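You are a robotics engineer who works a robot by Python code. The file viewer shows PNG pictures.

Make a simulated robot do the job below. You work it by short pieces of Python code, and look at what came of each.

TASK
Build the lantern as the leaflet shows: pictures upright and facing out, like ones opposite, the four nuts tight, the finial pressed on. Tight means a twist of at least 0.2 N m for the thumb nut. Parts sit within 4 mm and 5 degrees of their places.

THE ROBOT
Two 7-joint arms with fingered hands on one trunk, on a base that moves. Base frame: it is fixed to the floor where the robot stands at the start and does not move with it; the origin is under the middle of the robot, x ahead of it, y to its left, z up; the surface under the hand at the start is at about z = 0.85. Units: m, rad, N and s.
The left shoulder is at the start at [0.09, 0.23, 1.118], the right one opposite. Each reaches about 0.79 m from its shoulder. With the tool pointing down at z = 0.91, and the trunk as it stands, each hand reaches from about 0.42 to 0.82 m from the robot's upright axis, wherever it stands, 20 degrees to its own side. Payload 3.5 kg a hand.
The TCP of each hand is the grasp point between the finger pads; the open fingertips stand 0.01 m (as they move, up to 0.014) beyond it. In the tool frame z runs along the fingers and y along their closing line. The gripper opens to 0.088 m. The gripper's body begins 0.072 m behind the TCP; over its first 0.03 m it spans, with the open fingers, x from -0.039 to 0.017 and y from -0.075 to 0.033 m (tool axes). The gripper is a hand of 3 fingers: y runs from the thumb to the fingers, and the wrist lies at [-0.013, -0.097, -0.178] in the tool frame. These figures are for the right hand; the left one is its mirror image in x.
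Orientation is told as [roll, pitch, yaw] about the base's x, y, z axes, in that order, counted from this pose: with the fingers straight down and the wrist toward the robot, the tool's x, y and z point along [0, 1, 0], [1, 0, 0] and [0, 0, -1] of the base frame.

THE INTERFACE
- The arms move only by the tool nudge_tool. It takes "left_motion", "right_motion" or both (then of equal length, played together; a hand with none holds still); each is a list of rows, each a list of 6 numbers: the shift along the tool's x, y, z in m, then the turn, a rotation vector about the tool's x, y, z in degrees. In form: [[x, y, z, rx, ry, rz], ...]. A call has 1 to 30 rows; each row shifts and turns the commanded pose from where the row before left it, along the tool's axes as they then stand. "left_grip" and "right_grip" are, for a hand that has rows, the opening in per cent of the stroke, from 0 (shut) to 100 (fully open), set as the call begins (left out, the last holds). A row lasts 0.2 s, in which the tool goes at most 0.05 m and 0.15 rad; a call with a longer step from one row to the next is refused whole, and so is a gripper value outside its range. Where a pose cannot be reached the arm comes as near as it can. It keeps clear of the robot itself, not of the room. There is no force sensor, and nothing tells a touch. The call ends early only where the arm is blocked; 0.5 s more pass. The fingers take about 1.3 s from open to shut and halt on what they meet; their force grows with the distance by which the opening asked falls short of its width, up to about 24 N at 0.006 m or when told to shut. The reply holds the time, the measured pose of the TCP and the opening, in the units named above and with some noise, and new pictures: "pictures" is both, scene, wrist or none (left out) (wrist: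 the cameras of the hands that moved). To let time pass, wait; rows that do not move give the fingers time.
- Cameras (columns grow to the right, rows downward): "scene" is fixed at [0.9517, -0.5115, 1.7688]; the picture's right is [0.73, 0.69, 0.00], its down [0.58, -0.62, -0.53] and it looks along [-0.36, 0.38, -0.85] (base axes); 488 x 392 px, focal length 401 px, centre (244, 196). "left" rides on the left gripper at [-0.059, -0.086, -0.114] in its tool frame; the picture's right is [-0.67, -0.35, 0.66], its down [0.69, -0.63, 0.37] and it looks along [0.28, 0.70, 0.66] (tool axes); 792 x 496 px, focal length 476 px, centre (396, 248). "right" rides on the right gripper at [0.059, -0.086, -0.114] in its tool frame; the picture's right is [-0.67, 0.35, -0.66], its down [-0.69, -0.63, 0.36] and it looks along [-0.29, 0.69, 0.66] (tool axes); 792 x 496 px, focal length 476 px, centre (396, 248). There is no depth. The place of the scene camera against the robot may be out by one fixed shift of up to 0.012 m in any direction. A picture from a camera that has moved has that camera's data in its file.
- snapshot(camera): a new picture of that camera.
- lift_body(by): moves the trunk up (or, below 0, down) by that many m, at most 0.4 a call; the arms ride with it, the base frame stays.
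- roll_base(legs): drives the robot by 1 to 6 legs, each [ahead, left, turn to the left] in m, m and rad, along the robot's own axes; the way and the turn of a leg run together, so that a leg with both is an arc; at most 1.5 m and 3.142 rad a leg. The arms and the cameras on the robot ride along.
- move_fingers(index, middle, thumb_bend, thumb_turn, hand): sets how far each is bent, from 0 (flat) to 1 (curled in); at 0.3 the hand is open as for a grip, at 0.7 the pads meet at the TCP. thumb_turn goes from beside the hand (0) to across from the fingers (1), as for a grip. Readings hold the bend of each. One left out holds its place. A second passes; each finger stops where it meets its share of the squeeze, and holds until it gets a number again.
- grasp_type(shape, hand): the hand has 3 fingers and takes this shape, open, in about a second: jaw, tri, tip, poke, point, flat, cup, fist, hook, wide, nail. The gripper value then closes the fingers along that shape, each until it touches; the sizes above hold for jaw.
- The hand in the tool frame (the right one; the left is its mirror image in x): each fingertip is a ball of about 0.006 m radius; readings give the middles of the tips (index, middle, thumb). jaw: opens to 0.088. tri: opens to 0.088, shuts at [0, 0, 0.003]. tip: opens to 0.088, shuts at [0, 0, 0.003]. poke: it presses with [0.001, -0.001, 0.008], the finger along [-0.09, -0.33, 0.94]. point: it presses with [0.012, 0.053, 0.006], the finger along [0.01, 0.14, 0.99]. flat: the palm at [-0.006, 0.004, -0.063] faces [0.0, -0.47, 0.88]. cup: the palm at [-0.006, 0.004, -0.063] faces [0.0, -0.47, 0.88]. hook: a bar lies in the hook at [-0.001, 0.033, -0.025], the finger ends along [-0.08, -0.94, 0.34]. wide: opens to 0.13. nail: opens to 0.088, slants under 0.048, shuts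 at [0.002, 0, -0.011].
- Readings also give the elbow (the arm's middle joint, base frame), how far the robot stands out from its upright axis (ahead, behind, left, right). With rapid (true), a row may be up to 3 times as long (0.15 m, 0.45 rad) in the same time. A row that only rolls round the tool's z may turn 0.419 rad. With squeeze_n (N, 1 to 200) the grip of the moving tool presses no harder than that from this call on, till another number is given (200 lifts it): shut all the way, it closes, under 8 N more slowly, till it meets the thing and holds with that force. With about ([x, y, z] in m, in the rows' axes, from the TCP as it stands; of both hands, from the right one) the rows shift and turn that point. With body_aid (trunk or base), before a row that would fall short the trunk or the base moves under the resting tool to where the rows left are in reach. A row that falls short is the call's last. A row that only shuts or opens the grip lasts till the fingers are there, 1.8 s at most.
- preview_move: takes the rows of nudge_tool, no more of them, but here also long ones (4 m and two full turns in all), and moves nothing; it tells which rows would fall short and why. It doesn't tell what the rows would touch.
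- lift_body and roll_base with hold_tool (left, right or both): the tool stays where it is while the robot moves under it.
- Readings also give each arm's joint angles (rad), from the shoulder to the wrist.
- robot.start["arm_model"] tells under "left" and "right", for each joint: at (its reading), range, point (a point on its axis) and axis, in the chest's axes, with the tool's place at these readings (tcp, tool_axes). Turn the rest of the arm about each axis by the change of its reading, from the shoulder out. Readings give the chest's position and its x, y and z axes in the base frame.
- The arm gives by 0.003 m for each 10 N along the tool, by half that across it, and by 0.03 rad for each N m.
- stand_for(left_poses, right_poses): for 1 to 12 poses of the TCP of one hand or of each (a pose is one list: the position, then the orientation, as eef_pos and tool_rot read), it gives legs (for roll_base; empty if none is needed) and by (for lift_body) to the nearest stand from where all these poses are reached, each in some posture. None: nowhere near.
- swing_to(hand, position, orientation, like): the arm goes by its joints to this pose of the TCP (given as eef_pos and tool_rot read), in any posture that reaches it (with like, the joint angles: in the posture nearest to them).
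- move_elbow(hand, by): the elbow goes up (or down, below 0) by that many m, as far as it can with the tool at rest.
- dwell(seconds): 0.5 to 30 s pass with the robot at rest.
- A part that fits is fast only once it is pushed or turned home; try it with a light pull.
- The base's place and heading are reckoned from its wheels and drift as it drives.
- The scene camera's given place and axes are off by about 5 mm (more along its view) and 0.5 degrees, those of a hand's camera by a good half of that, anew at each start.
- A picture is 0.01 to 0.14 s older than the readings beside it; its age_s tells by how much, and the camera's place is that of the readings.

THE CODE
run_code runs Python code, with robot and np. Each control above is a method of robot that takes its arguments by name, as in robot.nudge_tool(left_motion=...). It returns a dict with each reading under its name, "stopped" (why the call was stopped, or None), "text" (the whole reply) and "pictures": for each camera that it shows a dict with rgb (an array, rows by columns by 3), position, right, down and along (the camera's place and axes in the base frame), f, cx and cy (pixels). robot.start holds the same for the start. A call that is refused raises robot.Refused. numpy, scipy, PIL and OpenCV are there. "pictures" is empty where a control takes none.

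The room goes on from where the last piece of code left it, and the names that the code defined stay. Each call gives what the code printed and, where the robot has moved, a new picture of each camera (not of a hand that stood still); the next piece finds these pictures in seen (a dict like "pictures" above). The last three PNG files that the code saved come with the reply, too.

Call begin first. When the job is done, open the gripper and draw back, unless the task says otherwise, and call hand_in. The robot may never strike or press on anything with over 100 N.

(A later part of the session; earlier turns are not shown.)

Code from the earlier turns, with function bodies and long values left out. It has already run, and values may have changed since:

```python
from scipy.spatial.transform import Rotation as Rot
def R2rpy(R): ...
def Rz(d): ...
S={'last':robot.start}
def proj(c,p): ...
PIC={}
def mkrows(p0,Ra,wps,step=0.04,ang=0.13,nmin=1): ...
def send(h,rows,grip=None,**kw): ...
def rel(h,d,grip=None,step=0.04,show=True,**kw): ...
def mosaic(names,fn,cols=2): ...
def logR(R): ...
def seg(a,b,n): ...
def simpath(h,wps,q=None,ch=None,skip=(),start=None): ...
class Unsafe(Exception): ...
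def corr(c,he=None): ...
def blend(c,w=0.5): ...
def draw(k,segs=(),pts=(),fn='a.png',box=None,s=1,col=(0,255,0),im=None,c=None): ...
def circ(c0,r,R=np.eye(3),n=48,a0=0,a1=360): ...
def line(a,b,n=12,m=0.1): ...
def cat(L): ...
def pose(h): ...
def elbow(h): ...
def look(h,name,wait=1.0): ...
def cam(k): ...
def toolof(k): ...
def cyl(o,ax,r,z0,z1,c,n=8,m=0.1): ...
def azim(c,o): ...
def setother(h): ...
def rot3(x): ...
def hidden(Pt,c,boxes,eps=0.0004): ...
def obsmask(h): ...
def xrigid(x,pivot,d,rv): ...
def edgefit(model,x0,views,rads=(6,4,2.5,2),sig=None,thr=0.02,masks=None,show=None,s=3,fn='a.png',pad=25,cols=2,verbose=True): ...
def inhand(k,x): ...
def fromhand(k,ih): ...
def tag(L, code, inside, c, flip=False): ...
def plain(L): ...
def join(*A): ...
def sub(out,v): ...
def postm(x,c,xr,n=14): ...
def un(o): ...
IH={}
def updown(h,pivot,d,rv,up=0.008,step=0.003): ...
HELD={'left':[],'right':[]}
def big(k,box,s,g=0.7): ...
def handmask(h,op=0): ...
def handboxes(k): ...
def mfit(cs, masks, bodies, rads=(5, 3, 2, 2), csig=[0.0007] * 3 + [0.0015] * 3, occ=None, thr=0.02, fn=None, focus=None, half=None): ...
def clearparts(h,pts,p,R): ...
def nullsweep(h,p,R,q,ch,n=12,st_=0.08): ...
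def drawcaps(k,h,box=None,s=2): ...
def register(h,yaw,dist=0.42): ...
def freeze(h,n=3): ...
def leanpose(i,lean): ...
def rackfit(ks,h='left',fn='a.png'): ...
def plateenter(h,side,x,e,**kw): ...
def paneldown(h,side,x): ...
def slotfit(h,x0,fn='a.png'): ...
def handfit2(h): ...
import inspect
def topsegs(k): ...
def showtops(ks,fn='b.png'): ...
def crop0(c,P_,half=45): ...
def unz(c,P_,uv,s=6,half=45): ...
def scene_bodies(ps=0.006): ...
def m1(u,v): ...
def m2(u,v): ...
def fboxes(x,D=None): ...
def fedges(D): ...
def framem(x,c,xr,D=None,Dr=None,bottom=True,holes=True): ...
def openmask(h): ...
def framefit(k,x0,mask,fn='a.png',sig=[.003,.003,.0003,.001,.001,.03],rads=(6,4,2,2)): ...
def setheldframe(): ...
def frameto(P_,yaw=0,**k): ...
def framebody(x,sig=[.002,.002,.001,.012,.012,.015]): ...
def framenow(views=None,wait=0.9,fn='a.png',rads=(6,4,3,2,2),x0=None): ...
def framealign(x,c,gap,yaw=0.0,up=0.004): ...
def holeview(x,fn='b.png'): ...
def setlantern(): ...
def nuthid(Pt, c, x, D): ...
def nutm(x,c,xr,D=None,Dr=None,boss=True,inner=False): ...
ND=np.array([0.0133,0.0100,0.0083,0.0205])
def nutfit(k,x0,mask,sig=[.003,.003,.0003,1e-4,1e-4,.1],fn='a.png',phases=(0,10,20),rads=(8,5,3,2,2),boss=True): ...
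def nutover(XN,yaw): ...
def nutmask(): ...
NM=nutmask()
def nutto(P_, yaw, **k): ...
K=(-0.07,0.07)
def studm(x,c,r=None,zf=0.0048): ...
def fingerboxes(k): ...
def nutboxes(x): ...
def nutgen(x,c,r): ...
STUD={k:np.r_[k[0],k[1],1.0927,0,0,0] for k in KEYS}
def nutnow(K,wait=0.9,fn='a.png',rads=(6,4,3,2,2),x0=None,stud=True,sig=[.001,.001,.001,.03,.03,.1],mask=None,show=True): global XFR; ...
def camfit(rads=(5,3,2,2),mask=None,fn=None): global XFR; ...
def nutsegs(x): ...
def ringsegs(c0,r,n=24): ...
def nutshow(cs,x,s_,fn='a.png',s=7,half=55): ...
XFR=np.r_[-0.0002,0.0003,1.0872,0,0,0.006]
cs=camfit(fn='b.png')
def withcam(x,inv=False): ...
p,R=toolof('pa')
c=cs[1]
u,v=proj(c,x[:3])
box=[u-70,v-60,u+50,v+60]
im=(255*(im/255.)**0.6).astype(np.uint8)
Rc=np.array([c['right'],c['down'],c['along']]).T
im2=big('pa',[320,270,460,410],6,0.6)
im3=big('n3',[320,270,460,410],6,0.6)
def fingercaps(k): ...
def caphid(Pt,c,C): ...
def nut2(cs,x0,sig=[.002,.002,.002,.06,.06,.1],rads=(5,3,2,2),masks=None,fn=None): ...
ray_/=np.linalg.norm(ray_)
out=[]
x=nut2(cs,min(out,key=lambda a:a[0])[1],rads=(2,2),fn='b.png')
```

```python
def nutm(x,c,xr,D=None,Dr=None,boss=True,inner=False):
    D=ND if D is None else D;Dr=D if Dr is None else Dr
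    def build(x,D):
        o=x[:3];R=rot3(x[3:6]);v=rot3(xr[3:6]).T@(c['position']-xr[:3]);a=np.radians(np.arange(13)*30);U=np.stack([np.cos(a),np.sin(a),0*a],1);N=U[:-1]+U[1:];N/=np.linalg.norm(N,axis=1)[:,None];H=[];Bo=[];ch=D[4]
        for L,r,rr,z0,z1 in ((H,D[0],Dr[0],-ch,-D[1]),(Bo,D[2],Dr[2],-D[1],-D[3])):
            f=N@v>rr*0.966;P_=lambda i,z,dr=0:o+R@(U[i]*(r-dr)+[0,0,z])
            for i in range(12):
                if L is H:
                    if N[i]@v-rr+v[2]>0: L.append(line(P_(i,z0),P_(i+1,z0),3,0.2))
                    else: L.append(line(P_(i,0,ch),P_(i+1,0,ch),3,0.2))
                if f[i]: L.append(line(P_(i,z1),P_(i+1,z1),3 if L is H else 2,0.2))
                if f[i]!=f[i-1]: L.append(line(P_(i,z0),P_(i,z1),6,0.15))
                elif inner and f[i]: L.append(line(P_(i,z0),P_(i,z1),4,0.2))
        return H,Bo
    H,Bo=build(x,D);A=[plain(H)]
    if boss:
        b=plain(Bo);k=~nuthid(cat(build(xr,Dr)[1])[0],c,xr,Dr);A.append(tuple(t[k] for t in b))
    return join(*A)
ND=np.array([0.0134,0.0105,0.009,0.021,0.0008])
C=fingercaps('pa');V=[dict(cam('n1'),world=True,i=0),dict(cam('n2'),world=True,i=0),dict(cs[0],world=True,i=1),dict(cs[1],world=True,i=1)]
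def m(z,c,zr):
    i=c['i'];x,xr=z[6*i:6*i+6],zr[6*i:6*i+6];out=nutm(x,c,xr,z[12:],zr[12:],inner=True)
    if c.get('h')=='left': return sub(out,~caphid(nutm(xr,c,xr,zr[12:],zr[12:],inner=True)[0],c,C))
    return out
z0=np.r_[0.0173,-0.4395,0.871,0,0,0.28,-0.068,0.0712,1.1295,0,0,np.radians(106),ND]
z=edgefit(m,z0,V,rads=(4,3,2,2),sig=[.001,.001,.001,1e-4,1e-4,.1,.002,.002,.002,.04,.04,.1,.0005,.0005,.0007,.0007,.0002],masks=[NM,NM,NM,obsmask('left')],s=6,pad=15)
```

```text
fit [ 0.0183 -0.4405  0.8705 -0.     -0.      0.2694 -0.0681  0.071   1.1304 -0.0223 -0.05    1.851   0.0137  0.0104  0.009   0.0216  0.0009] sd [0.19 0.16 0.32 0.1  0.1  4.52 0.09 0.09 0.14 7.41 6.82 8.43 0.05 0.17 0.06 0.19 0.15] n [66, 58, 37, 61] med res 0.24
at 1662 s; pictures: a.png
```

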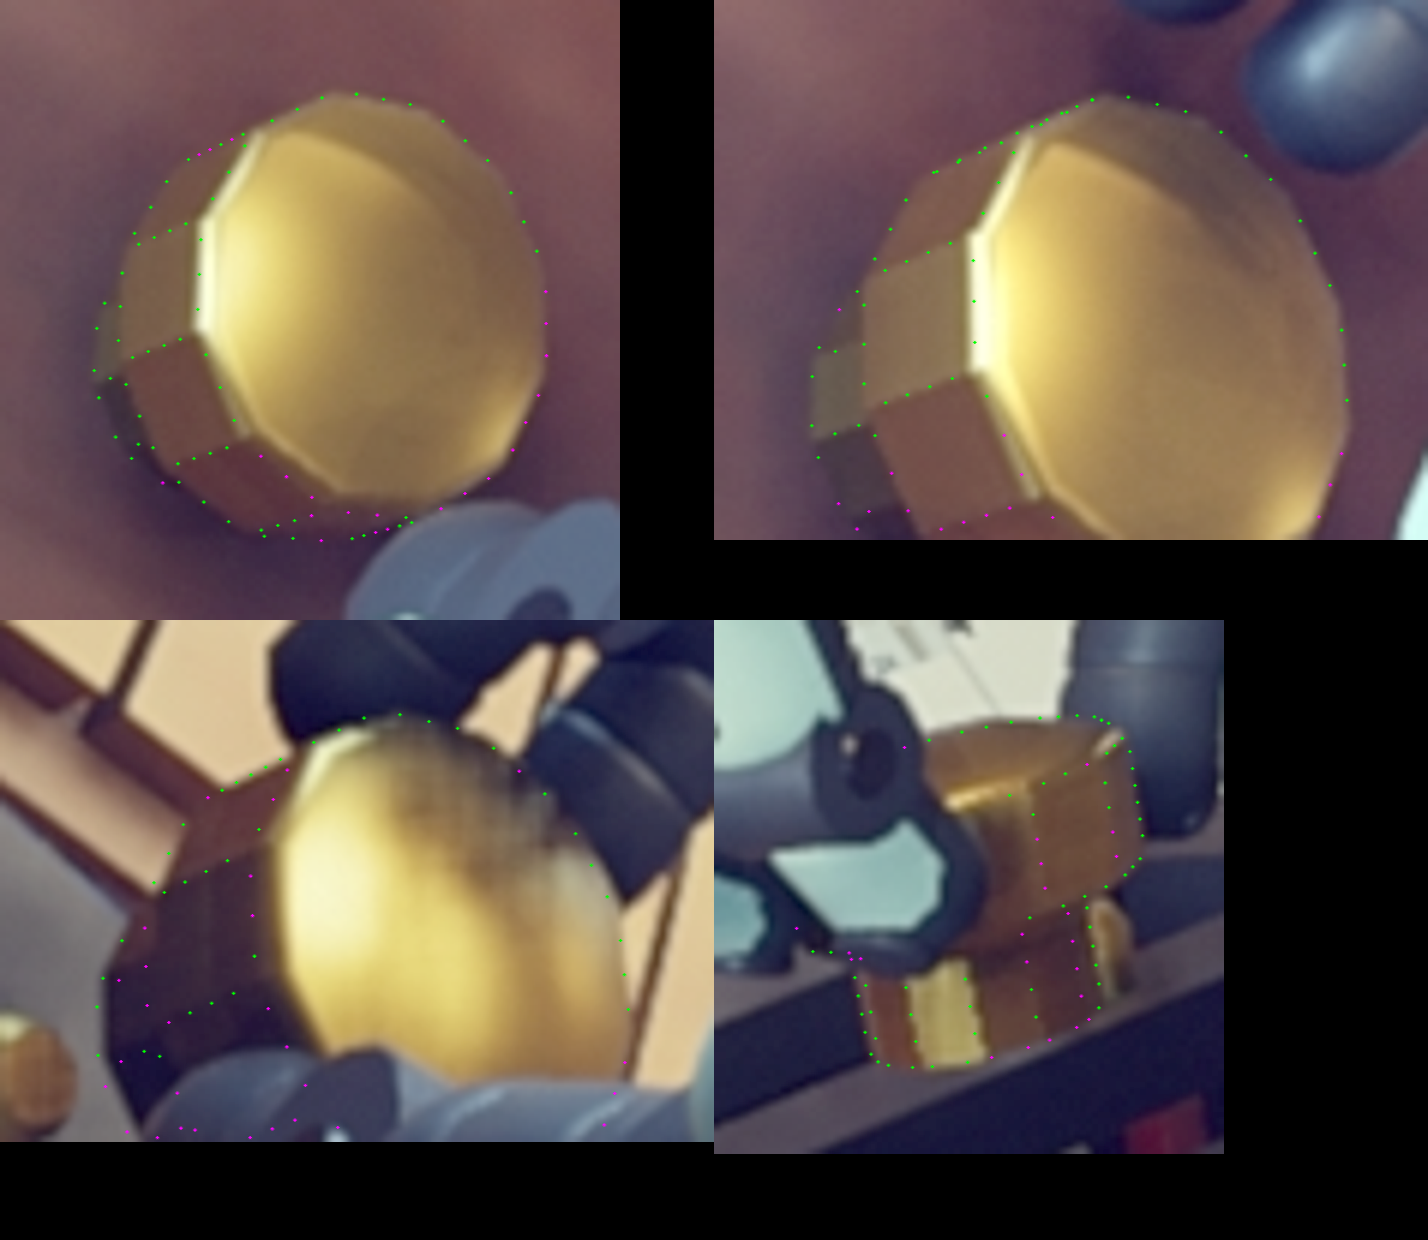

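```python
ND=np.array([0.0137,0.0104,0.009,0.0216,0.0009])
IH['right']=inhand('pa',withcam(z[6:12],True));print(IH['right'])
def nutboxes(x):
    R=rot3(x[3:6]);return [(x[:3],R@Rz(a),[-0.0135,-0.0057,-0.0108],[0.0135,0.0057,0.0005]) for a in (0,45,90,135)]+[(x[:3],R@Rz(a),[-0.0093,-0.004,-0.0222],[0.0093,0.004,0]) for a in (0,45,90,135)]
def studm(x,c,xr):
    o=x[:3];az=azim(c,xr[:2])
    L=cyl(o,[0,0,1.],0.004,-0.0052,-0.0012,c,n=7)+[circ(o,0.0031,n=8,a0=az+115,a1=az+260)]
    return join(tag(L,4,o-[0,0,0.002],c))
def studfit(cs,K,xn,fn=None,rads=(3,2.5,2.1,2.1)):
    bx=nutboxes(xn)
    def m(x,c,xr): return sub(studm(x,c,xr),~hidden(studm(xr,c,xr)[0],c,bx))
    x=edgefit(m,STUD[K][:3],[dict(c,world=True) for c in cs],rads=rads,sig=[.001,.001,.0004],masks=[NM,obsmask('left')],fn=fn,s=10,pad=12,verbose=False);return x,S['n']
STUD[K]=np.r_[K,1.0935,0,0,0]
s_,n=studfit(cs,K,z[6:12],fn='b.png');print(s_,n);STUD[K][:3]=s_
def nutnow(K,wait=0.9,fn='a.png',x0=None,stud=True,sig=[.001,.001,.001,.03,.03,.1],mask=None,rads=(4,3,2,2),show=True,phases=(0,)):
    look('right','pa',wait);look('left','pb',0);cs=camfit()
    x0=withcam(fromhand('pa',IH['right'])) if x0 is None else x0;best=None
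    for ph in phases:
        x=nut2(cs,x0+[0,0,0,0,0,np.radians(ph)],sig=sig,rads=rads,masks=[NM if mask is None else mask,obsmask('left')]);sc=(S['res']+0.15)/max(1,sum(S['n']))
        if best is None or sc<best[0]: best=(sc,x,S['n'],S['res'])
    sc,x,nn,res=best;IH['right']=inhand('pa',withcam(x,True));n=None
    if stud:
        s_,n=studfit(cs,K,x)
        if min(n)>=6: STUD[K][:3]=s_
    bot=x[:3]-rot3(x[3:6])[:,2]*ND[3];e=bot-STUD[K][:3];S['ncs']=cs
    if show: print('bottom-stud',(e*1000).round(1),'over frame',((bot[2]-XFR[2])*1000).round(1),'tilt/yaw',np.degrees(x[3:]).round(1),'n',nn,n,round(res,2),'ih',(IH['right'][0]*1000).round(1),'stud',STUD[K][:3].round(4),'fr',(XFR[:3]*1000).round(1),np.degrees(XFR[5]).round(1))
    if fn: nutshow(cs,x,STUD[K],fn=fn,s=6,half=62)
    return x,e
x,e=nutnow(K)
```

```text
(array([-0.0036,  0.0017, -0.001 ]), array([[ 0.2725,  0.9617,  0.0316],
       [ 0.9613, -0.2735,  0.0338],
       [ 0.0412,  0.0211, -0.9989]]))
[-0.0708  0.0701  1.0935] [14, 22]
bottom-stud [ 3.9  0.4 15.4] over frame 21.6 tilt/yaw [ -1.8  -3.2 106.4] n [34, 62] [14, 22] 0.37 ih [-3.6  1.7 -1. ] stud [-0.0708  0.07    1.0935] fr [  -0.2    0.1 1087.4] -0.2
at 1663 s; pictures: scene, b.png, a.png
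```

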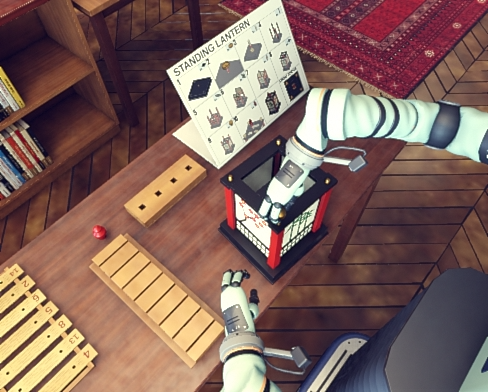

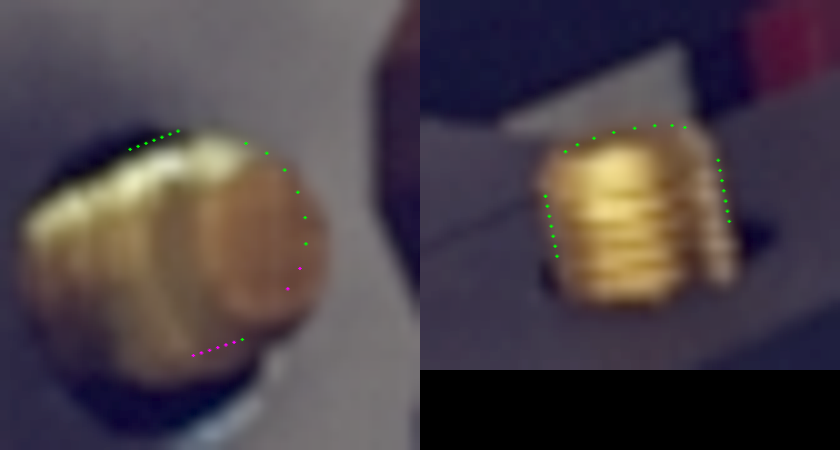

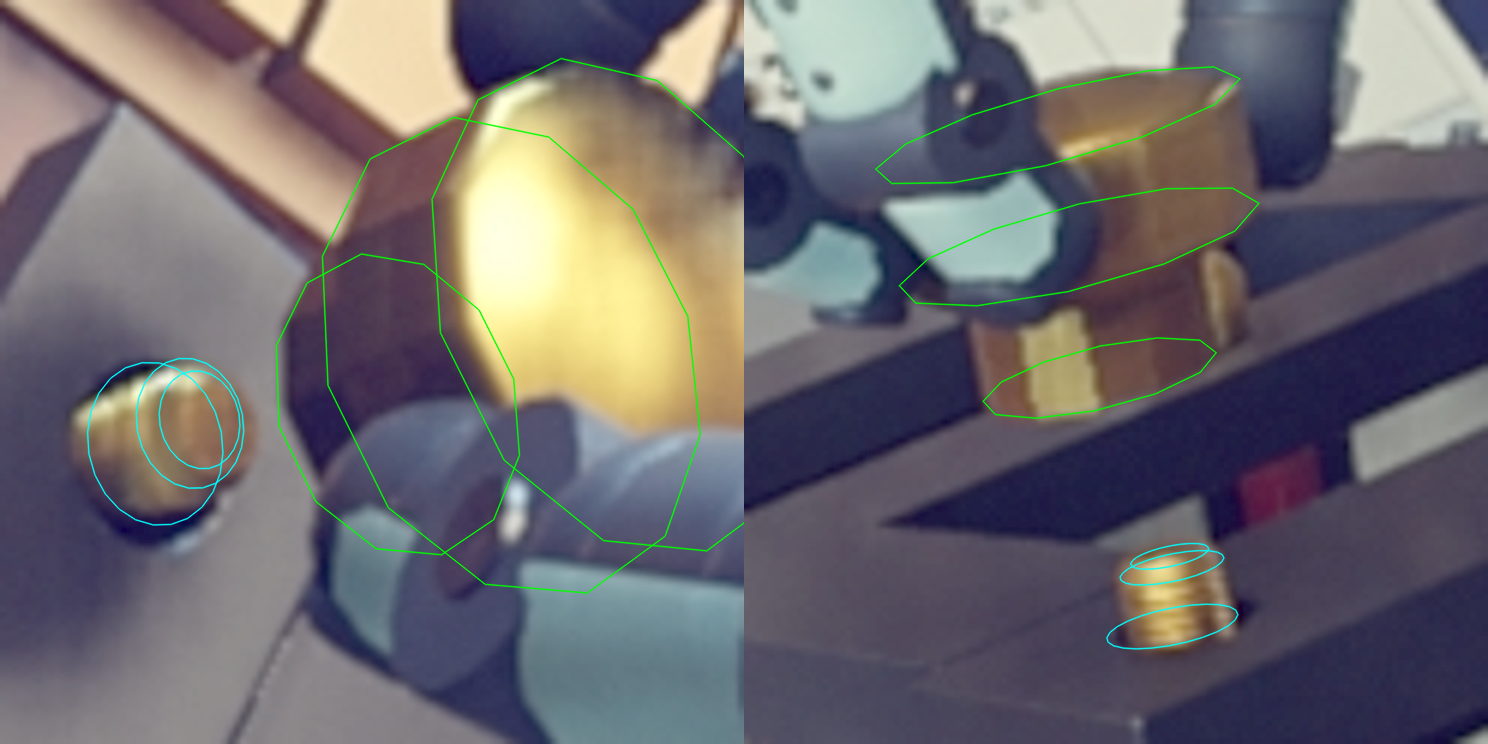

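```python
def nutalign(K,x,gap,up=0.003):
    ax=rot3(x[3:6])[:,2];bot=x[:3]-ax*ND[3];rv=Rot.align_vectors([[0,0,1]],[ax])[0].as_rotvec()
    if np.linalg.norm(rv)<0.012: rv*=0
    return updown('right',bot,STUD[K][:3]+[0,0,gap]-bot,rv*0.85,up=up)
STUD[K][:3]=[-0.0704,0.0698,1.0935]
nutalign(K,x,0.012);x,e=nutnow(K,fn='b.png',stud=False)
nutalign(K,x,0.003);x,e=nutnow(K,stud=False);print(S['last']['right_fingertips'])
```

```text
bottom-stud [-1.4 -0.2 11.8] over frame 17.9 tilt/yaw [ -0.3   0.6 103.4] n [37, 70] None 0.32 ih [-2.7  1.1 -1.6] stud [-0.0704  0.0698  1.0935] fr [  -0.2   -0.2 1087.4] -0.3
bottom-stud [0.1 0.6 2.9] over frame 8.9 tilt/yaw [  0.2   0.4 103.5] n [15, 76] None 0.24 ih [-3.2  2.  -1.2] stud [-0.0704  0.0698  1.0935] fr [  -0.1    0.1 1087.5] -0.4
[[0.0042, 0.0154, 0.0033], [-0.0098, 0.0157, 0.0025], [-0.0015, -0.0153, 0.002]]
at 1668 s; pictures: scene, right, b.png, a.png
```

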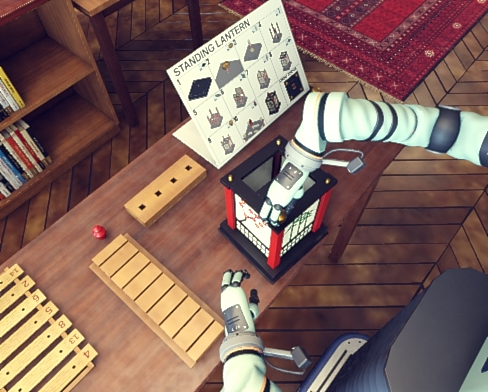

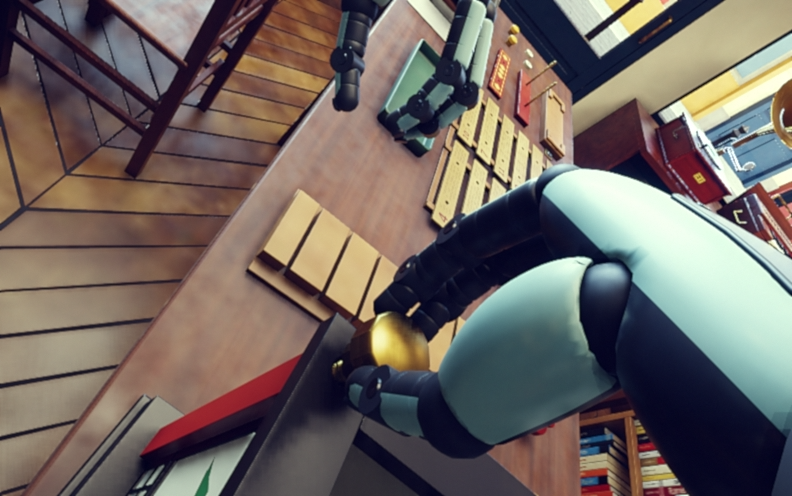

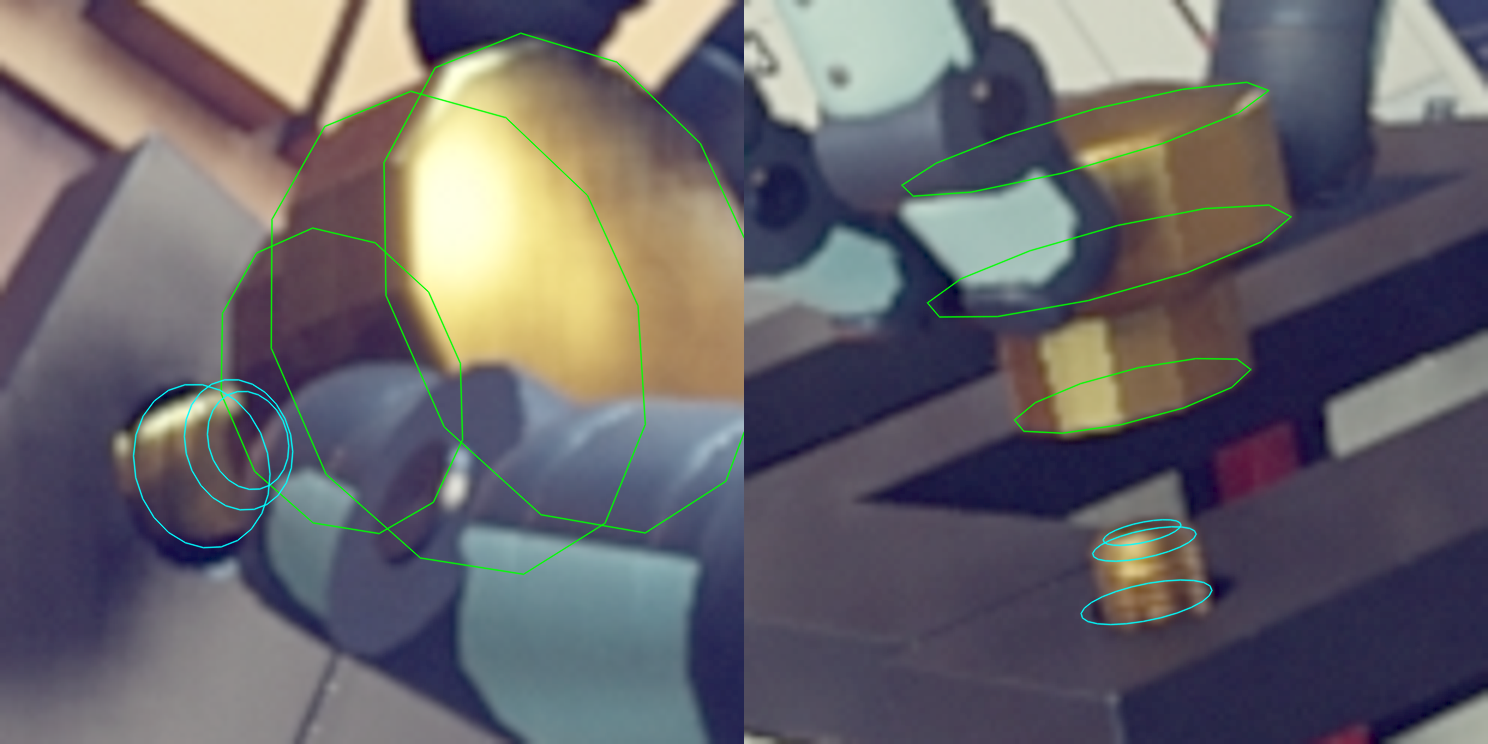

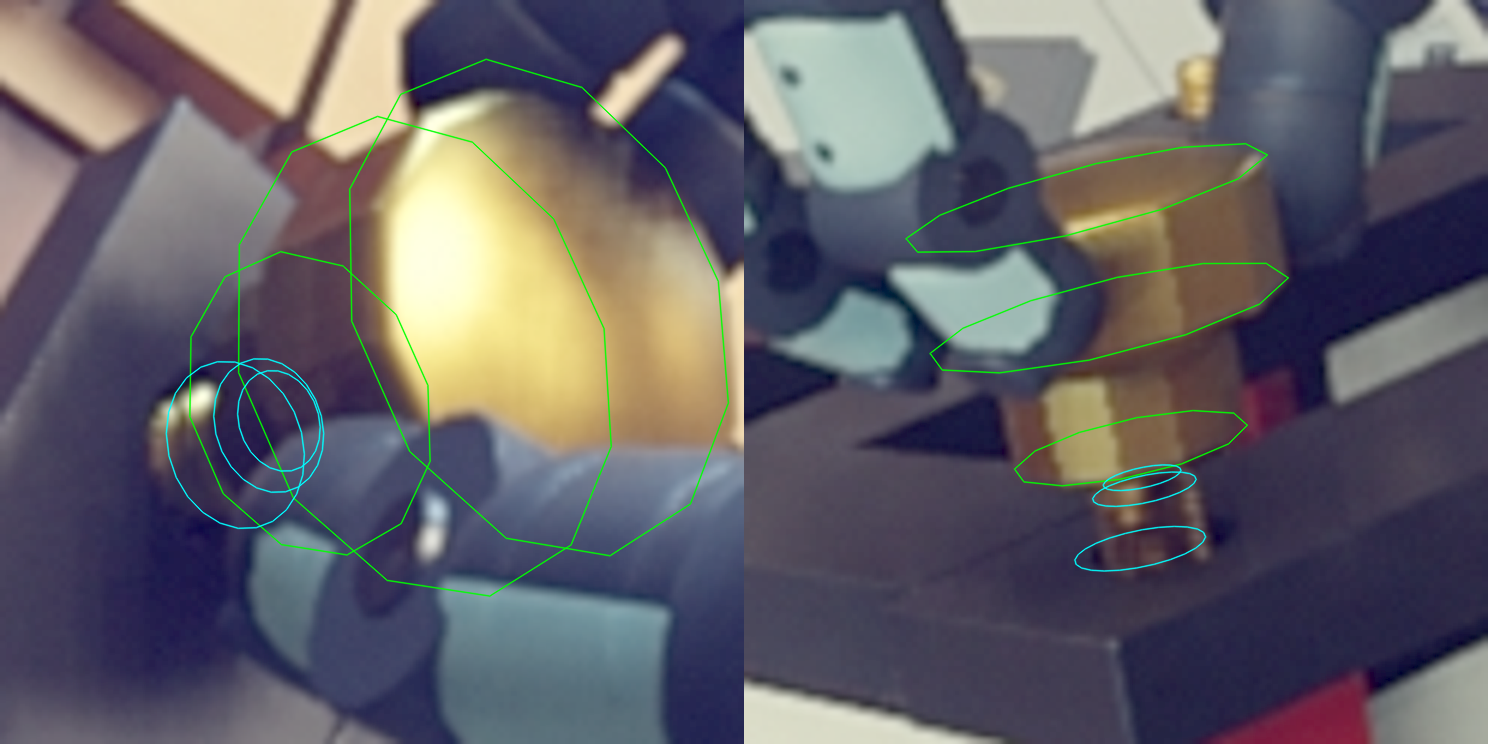

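```python
def nutsolve(cs,x0,sig,mask=None,phases=(0,),wide=False):
    ms=[NM if mask is None else mask,obsmask('left')];best=None
    starts=[x0+[0,0,0,0,0,np.radians(ph)] for ph in phases]
    starts+=[nut2(cs[:1],s_,sig=[.002,.002,.002,.015,.015,.1],rads=(9,6,4,3),masks=ms[:1]) for s_ in starts]
    if wide: starts+=[starts[-1]+np.r_[d,0,0,0] for d in np.vstack([np.eye(3),-np.eye(3)])*0.0015]
    for s_ in starts:
        x=nut2(cs,s_,sig=sig,rads=(5,3,2,2),masks=ms);sc=(S['res']+0.3)/max(1,min(S['n'][0]*1.5,S['n'][-1])+0.5*sum(S['n']))
        if best is None or sc<best[0]: best=(sc,x,S['n'],S['res'])
    return best
def nutnow(K,wait=0.9,fn='a.png',x0=None,stud=False,sig=[.001,.001,.001,.03,.03,.1],mask=None,show=True,phases=(0,),wide=False):
    if wait is not None: look('right','pa',wait);look('left','pb',0)
    cs=camfit()
    x0=withcam(fromhand('pa',IH['right'])) if x0 is None else x0
    sc,x,nn,res=nutsolve(cs,x0,sig,mask,phases,wide);IH['right']=inhand('pa',withcam(x,True));n=None
    if stud:
        s_,n=studfit(cs,K,x)
        if min(n)>=6: STUD[K][:3]=s_
    bot=x[:3]-rot3(x[3:6])[:,2]*ND[3];e=bot-STUD[K][:3];S['ncs']=cs
    if show: print('bottom-stud',(e*1000).round(1),'over frame',((bot[2]-XFR[2])*1000).round(1),'tilt/yaw',np.degrees(x[3:]).round(1),'n',nn,n,round(res,2),'ih',(IH['right'][0]*1000).round(1),'stud',STUD[K][:3].round(4),'fr',(XFR[:3]*1000).round(1),np.degrees(XFR[5]).round(1))
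    if fn: nutshow(cs,x,STUD[K],fn=fn,s=6,half=62)
    return x,e
x,e=nutnow(K,wait=None,wide=True,fn='b.png')
x,e=nutnow(K,wide=True);print(S['last']['right_fingertips'],S['cacc'])
```

```text
bottom-stud [ 1.2 -0.4  2.6] over frame 8.6 tilt/yaw [ -2.2   2.2 103.5] n [43, 61] None 0.35 ih [-4.9  1.8 -0.9] stud [-0.0704  0.0698  1.0935] fr [  -0.     0.2 1087.5] -0.4
bottom-stud [ 1.3 -0.3  2.6] over frame 8.5 tilt/yaw [  0.    0.1 103.7] n [29, 76] None 0.27 ih [-4.2  1.1 -0.9] stud [-0.0704  0.0698  1.0935] fr [   0.     0.2 1087.5] -0.4
[[0.0042, 0.0154, 0.0033], [-0.0098, 0.0157, 0.0025], [-0.0015, -0.0153, 0.002]] [-0.0004 -0.0004  0.0009  0.0011  0.0002 -0.0005 -0.0004 -0.0002 -0.0002 -0.0011  0.0013  0.0002]
at 1669 s; pictures: scene, b.png, a.png
```

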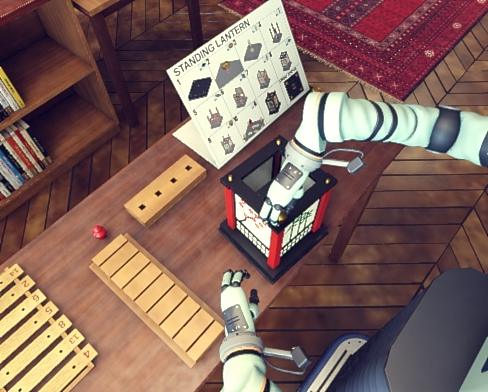

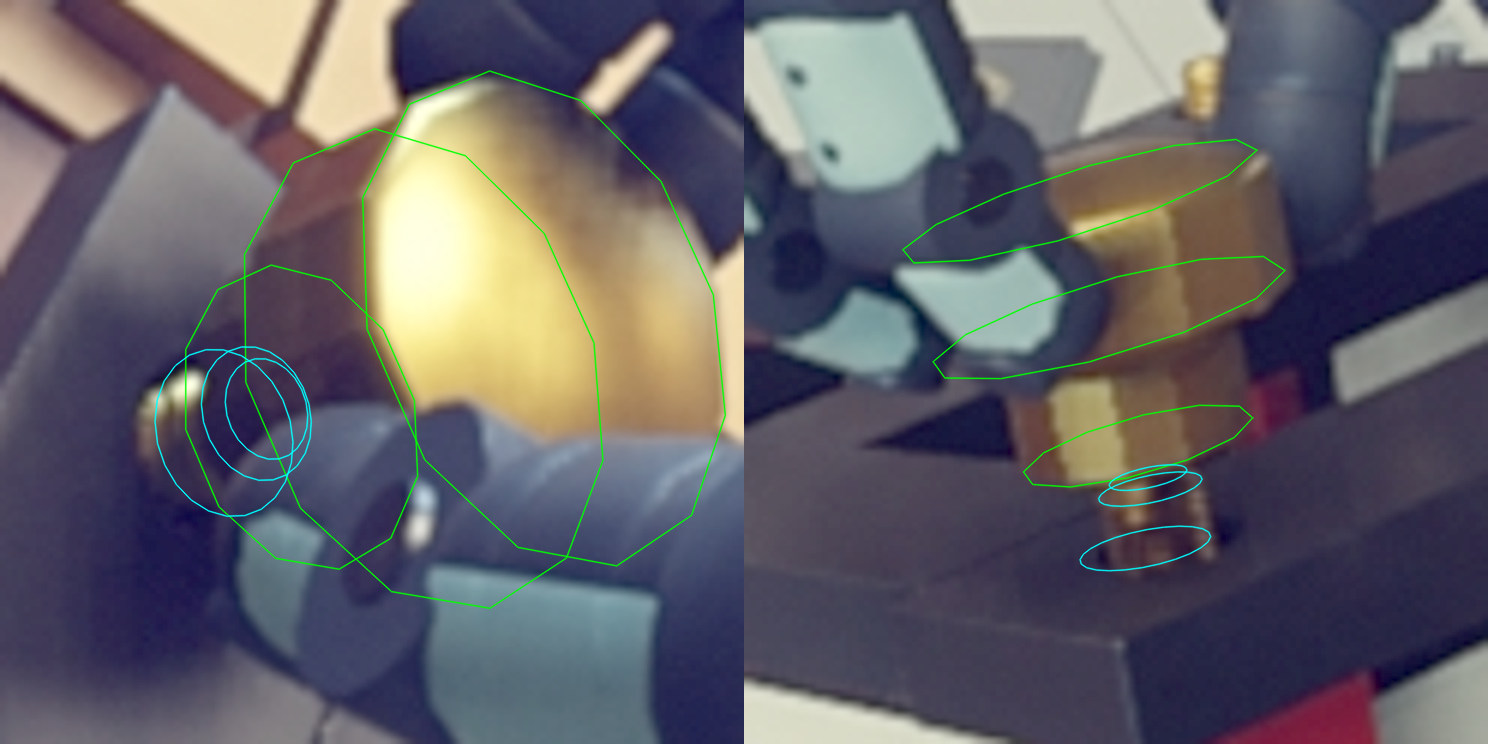

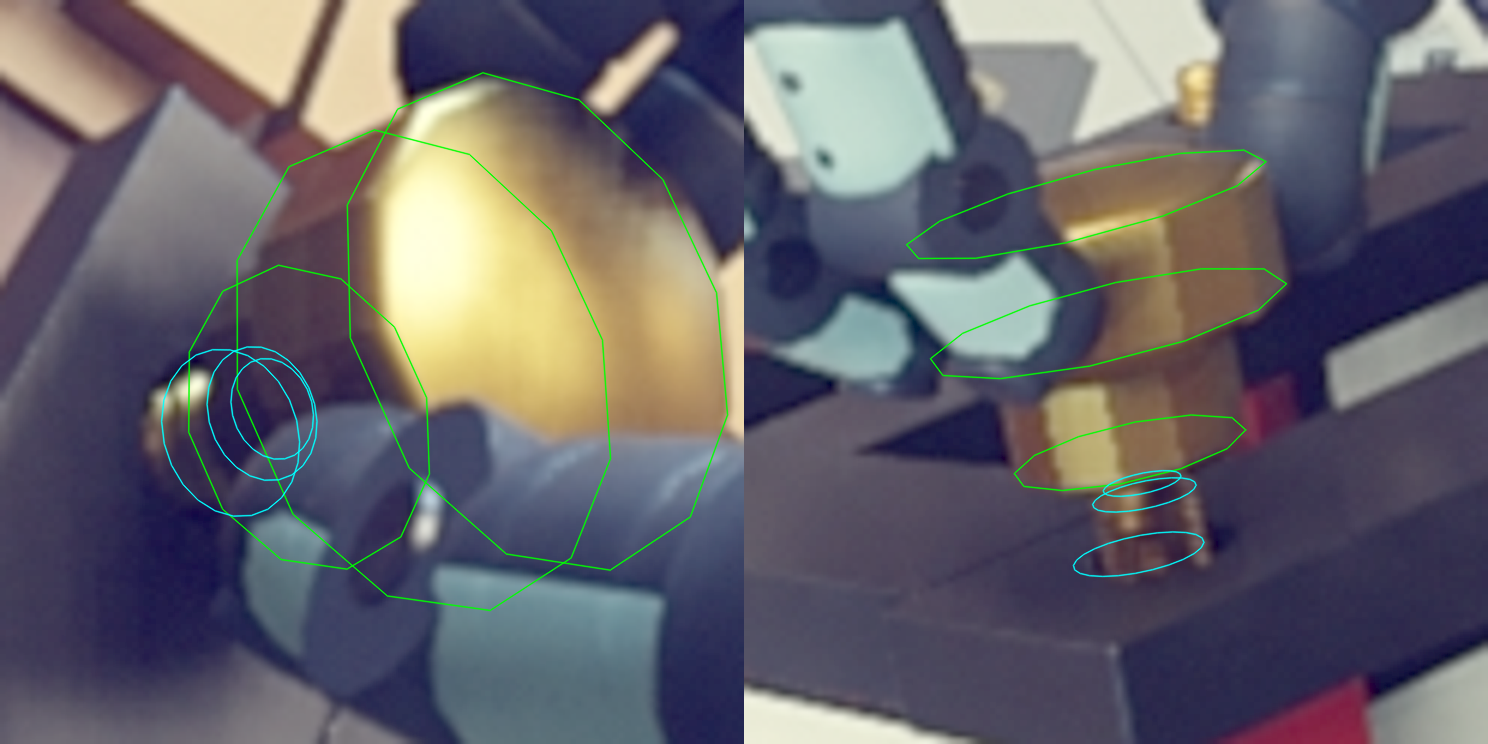

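```python
STUD[K][:3]=[-0.0708,0.0693,1.0935]
rel('right',[-0.0016,-0.0003,-0.001],step=0.001,show=False);x,e=nutnow(K,fn='b.png')
if np.linalg.norm(e[:2])>0.0007:
    rel('right',[-e[0]*0.8,-e[1]*0.8,0],step=0.001,show=False);x,e=nutnow(K,fn='b.png')
print(pose('right')[0])
rel('right',[-e[0]*0.5,-e[1]*0.5,-e[2]-0.002],step=0.0008);x,e=nutnow(K)
```

```text
bottom-stud [ 1.7 -0.   0.9] over frame 6.8 tilt/yaw [  0.1   0.1 108. ] n [28, 68] None 0.3 ih [-5.6  0.6 -0.7] stud [-0.0708  0.0693  1.0935] fr [  -0.     0.1 1087.5] -0.4
bottom-stud [0.2 0.4 1.4] over frame 7.4 tilt/yaw [  0.5   0.  106.5] n [33, 72] None 0.26 ih [-5.1  0.4 -1. ] stud [-0.0708  0.0693  1.0935] fr [  -0.1   -0.  1087.6] -0.4
[-0.0745  0.0692  1.115 ]
right t 1673.5 p [-0.076   0.0676  1.1117] rpy [ 1.7 -2.1 90.1] w 0.0189 q [ 1.03  0.4  -0.67  1.65  1.8  -1.68  0.21] stop None
   moved mm [-1.5 -1.6 -3.3]
bottom-stud [-1.4  0.  -1.4] over frame 4.5 tilt/yaw [ -0.1  -0.5 105.5] n [35, 69] None 0.32 ih [-4.4  1.3 -0.7] stud [-0.0708  0.0693  1.0935] fr [  -1.2   -0.2 1087.6] 0.1
at 1674 s; pictures: scene, right, b.png, a.png
```

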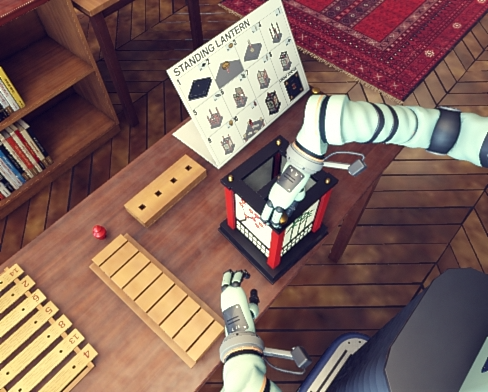

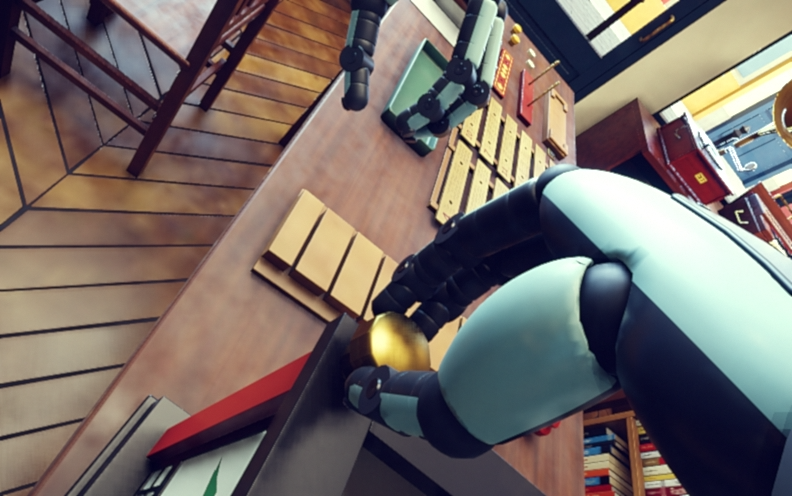

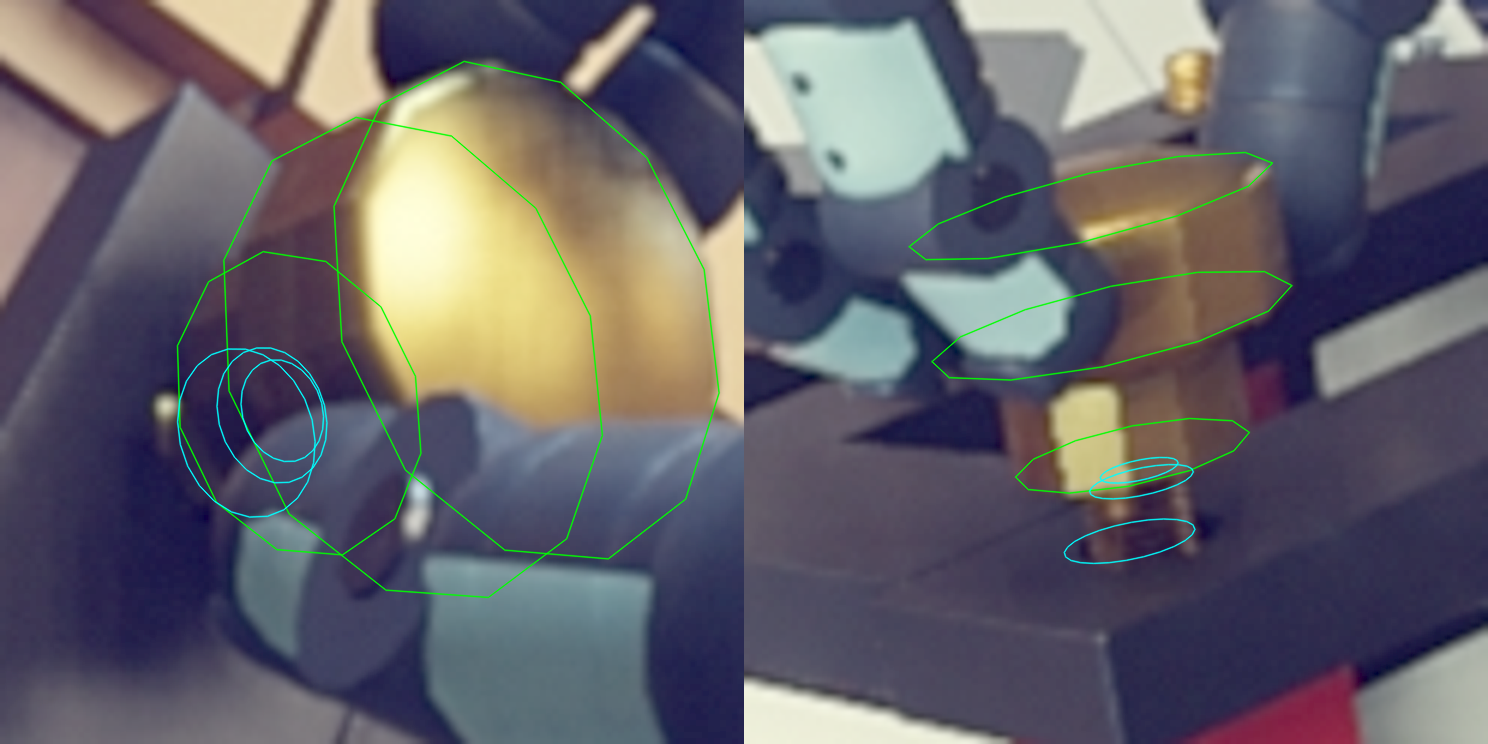

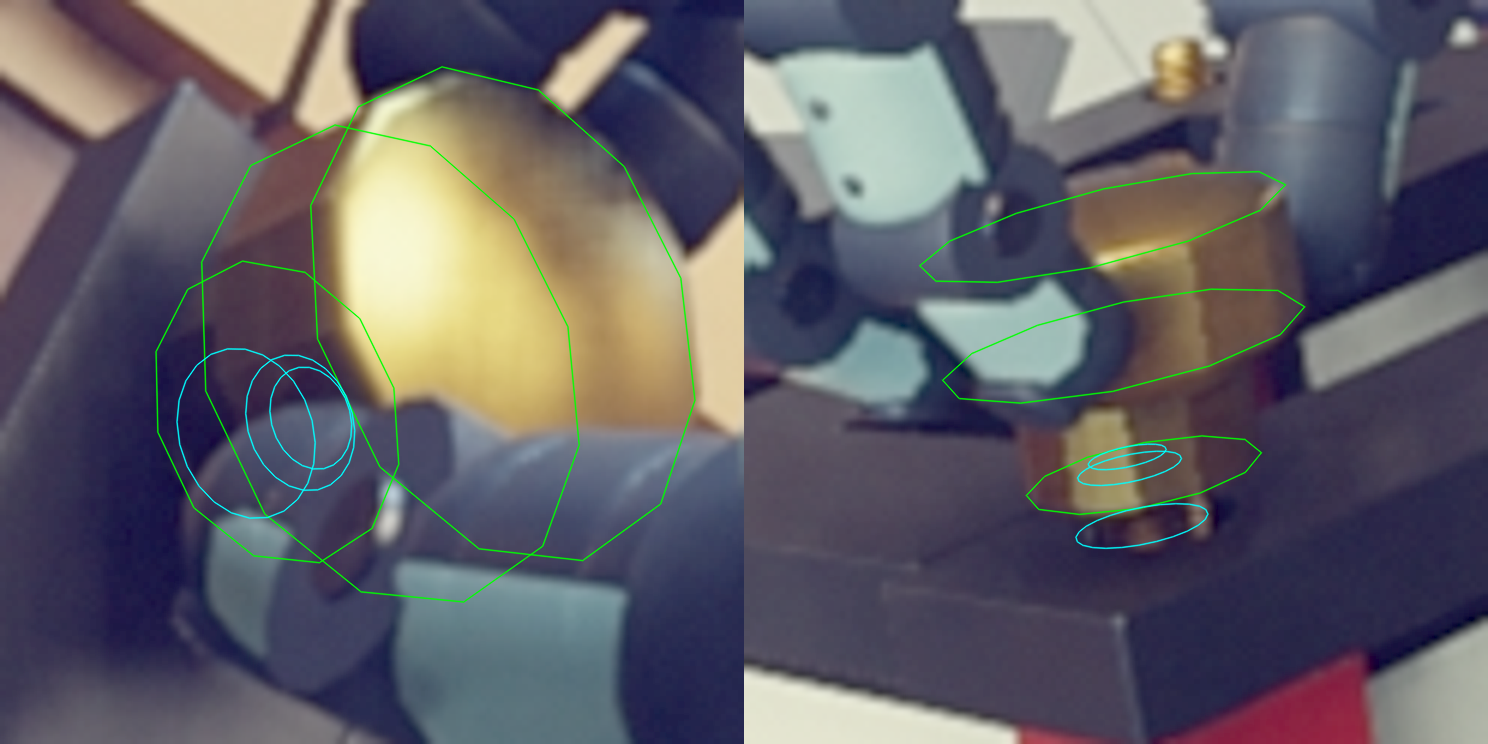

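```python
def arcwps(p,R,c,deg,d,n=None):
    n=n or int(np.ceil(abs(deg)/5.));c=np.r_[c[:2],0]
    return [(c+Rz(deg*i/n)@(p-c)+np.array(d)*i/n,Rz(deg*i/n)@R) for i in range(1,n+1)]
def turn(c,deg,d=(0,0,0),n=None,grip=None,margin=0.015,**kw):
    p,R=pose('right');w=arcwps(p,R,c,deg,d,n);HELD['right']=[];setother('right')
    cl=simpath('right',w,skip=(('palm','lantern'),))
    if cl[0][0]<margin or cl[1]>0.002: raise Unsafe(str(cl))
    rows=mkrows(p,R,w,0.04,0.149);r=robot.preview_move(right_motion=rows[:30])
    if 'every row is in reach' not in r['text']: raise Unsafe(r['text'].split('\n')[0])
    r=send('right',rows,grip,**kw);p1,R1=pose('right')
    print('  turned; pos err',((p1-w[-1][0])*1000).round(1),'rot err',np.degrees(logR(R1@w[-1][1].T)).round(2),'yaw',np.degrees(R2rpy(R1))[2].round(1),cl[0],'w',S['last']['right_grip_width'])
    if r['stopped']: raise Unsafe(r['stopped'])
    return w[-1]
rel('right',[0.0008,0,-0.001],step=0.0008,show=False);x,e=nutnow(K,fn='b.png')
turn(x[:3],-60,[0,0,-0.0005]);x,e=nutnow(K,phases=(0,10,20))
```

```text
bottom-stud [-1.1  0.4 -1.6] over frame 4.3 tilt/yaw [ -0.6  -0.4 105.1] n [31, 69] None 0.23 ih [-4.4  1.3 -0.9] stud [-0.0708  0.0693  1.0935] fr [  -1.2    0.  1087.6] 0.0
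  turned; pos err [1.1 1.  0.7] rot err [0.06 0.23 0.02] yaw 30.1 (0.105, 'cuff', 'lantern') w 0.0186
bottom-stud [-0.7 -0.7 -1.5] over frame 4.6 tilt/yaw [-0.1 -0.9 45.5] n [46, 74] None 0.36 ih [-4.6  1.3 -1.9] stud [-0.0708  0.0693  1.0935] fr [  -0.4   -1.6 1087.4] 0.5
at 1680 s; pictures: scene, right, b.png, a.png
```

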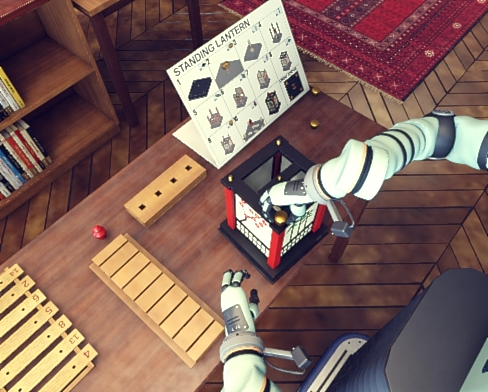

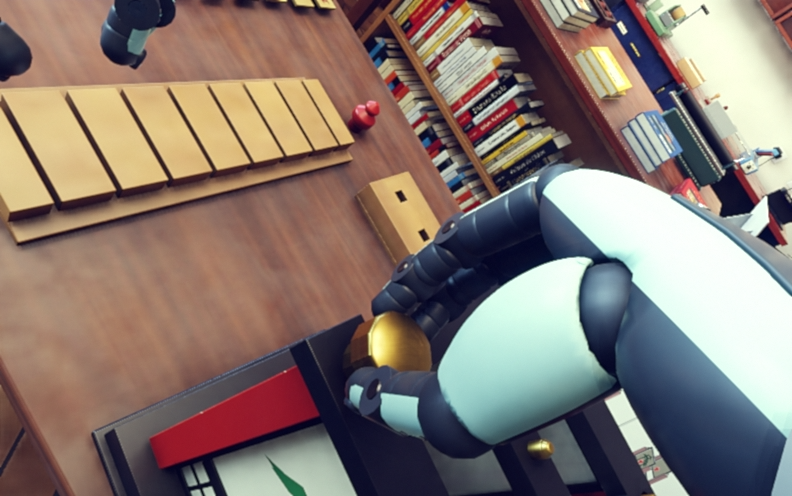

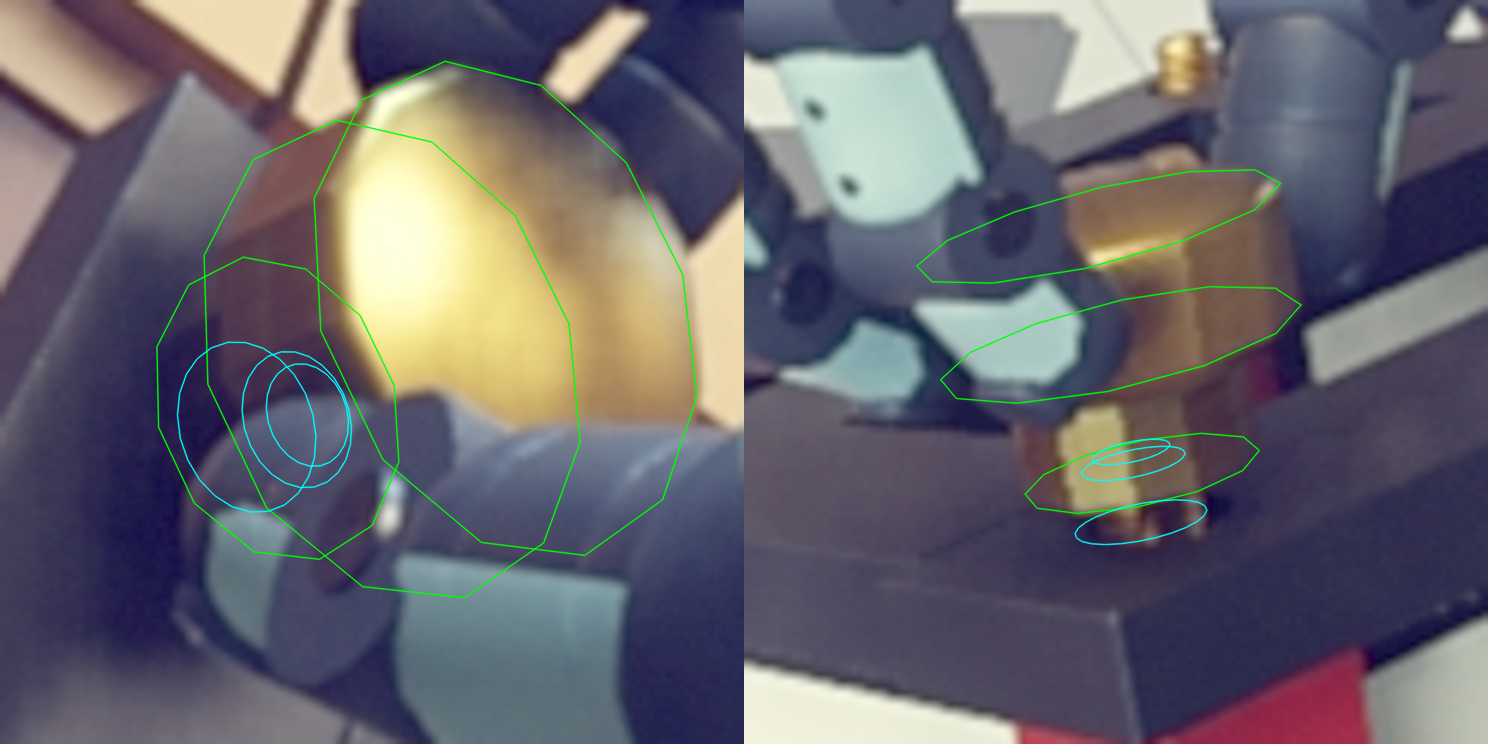

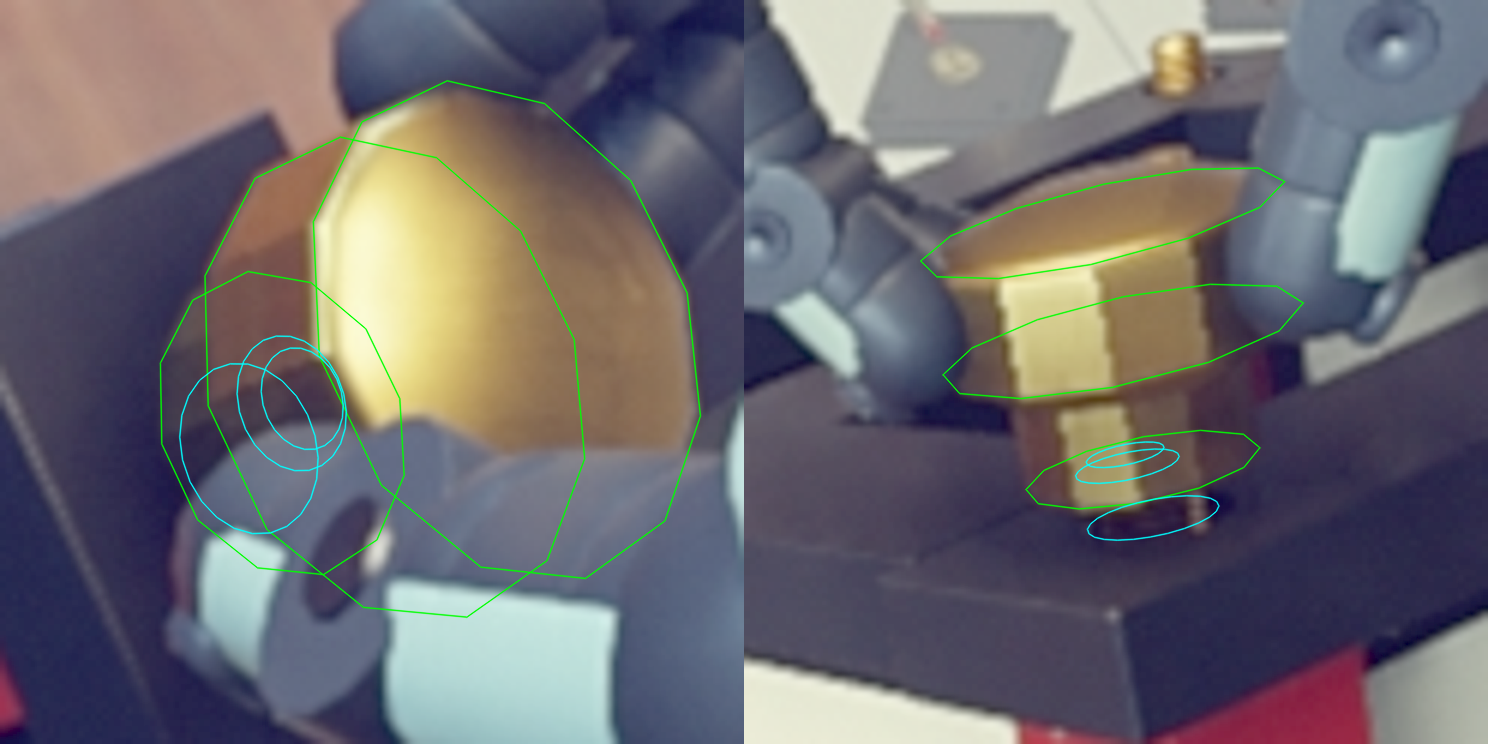

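```python
turn(x[:3],-65,[0.0003,0.0008,-0.0005]);x,e=nutnow(K,phases=(0,10,20));print(S['last']['right_fingertips'],elbow('right'))
```

```text
turned; pos err [ 1.1 -0.9  0.2] rot err [ 0.15 -0.18 -0.09] yaw -35.0 (0.067, 'cam', 'other') w 0.0191
bottom-stud [ 0.5  0.1 -1.7] over frame 4.7 tilt/yaw [-1.3 -1.3  9.5] n [46, 84] None 0.32 ih [-3.7 -0.  -3.3] stud [-0.0708  0.0693  1.0935] fr [   0.9   -2.1 1087.1] 0.3
[[0.0046, 0.0145, 0.0026], [-0.0094, 0.0163, 0.0021], [-0.0011, -0.0161, 0.0026]] [-0.1718 -0.1468  1.4099]
at 1684 s; pictures: scene, right, a.png
```

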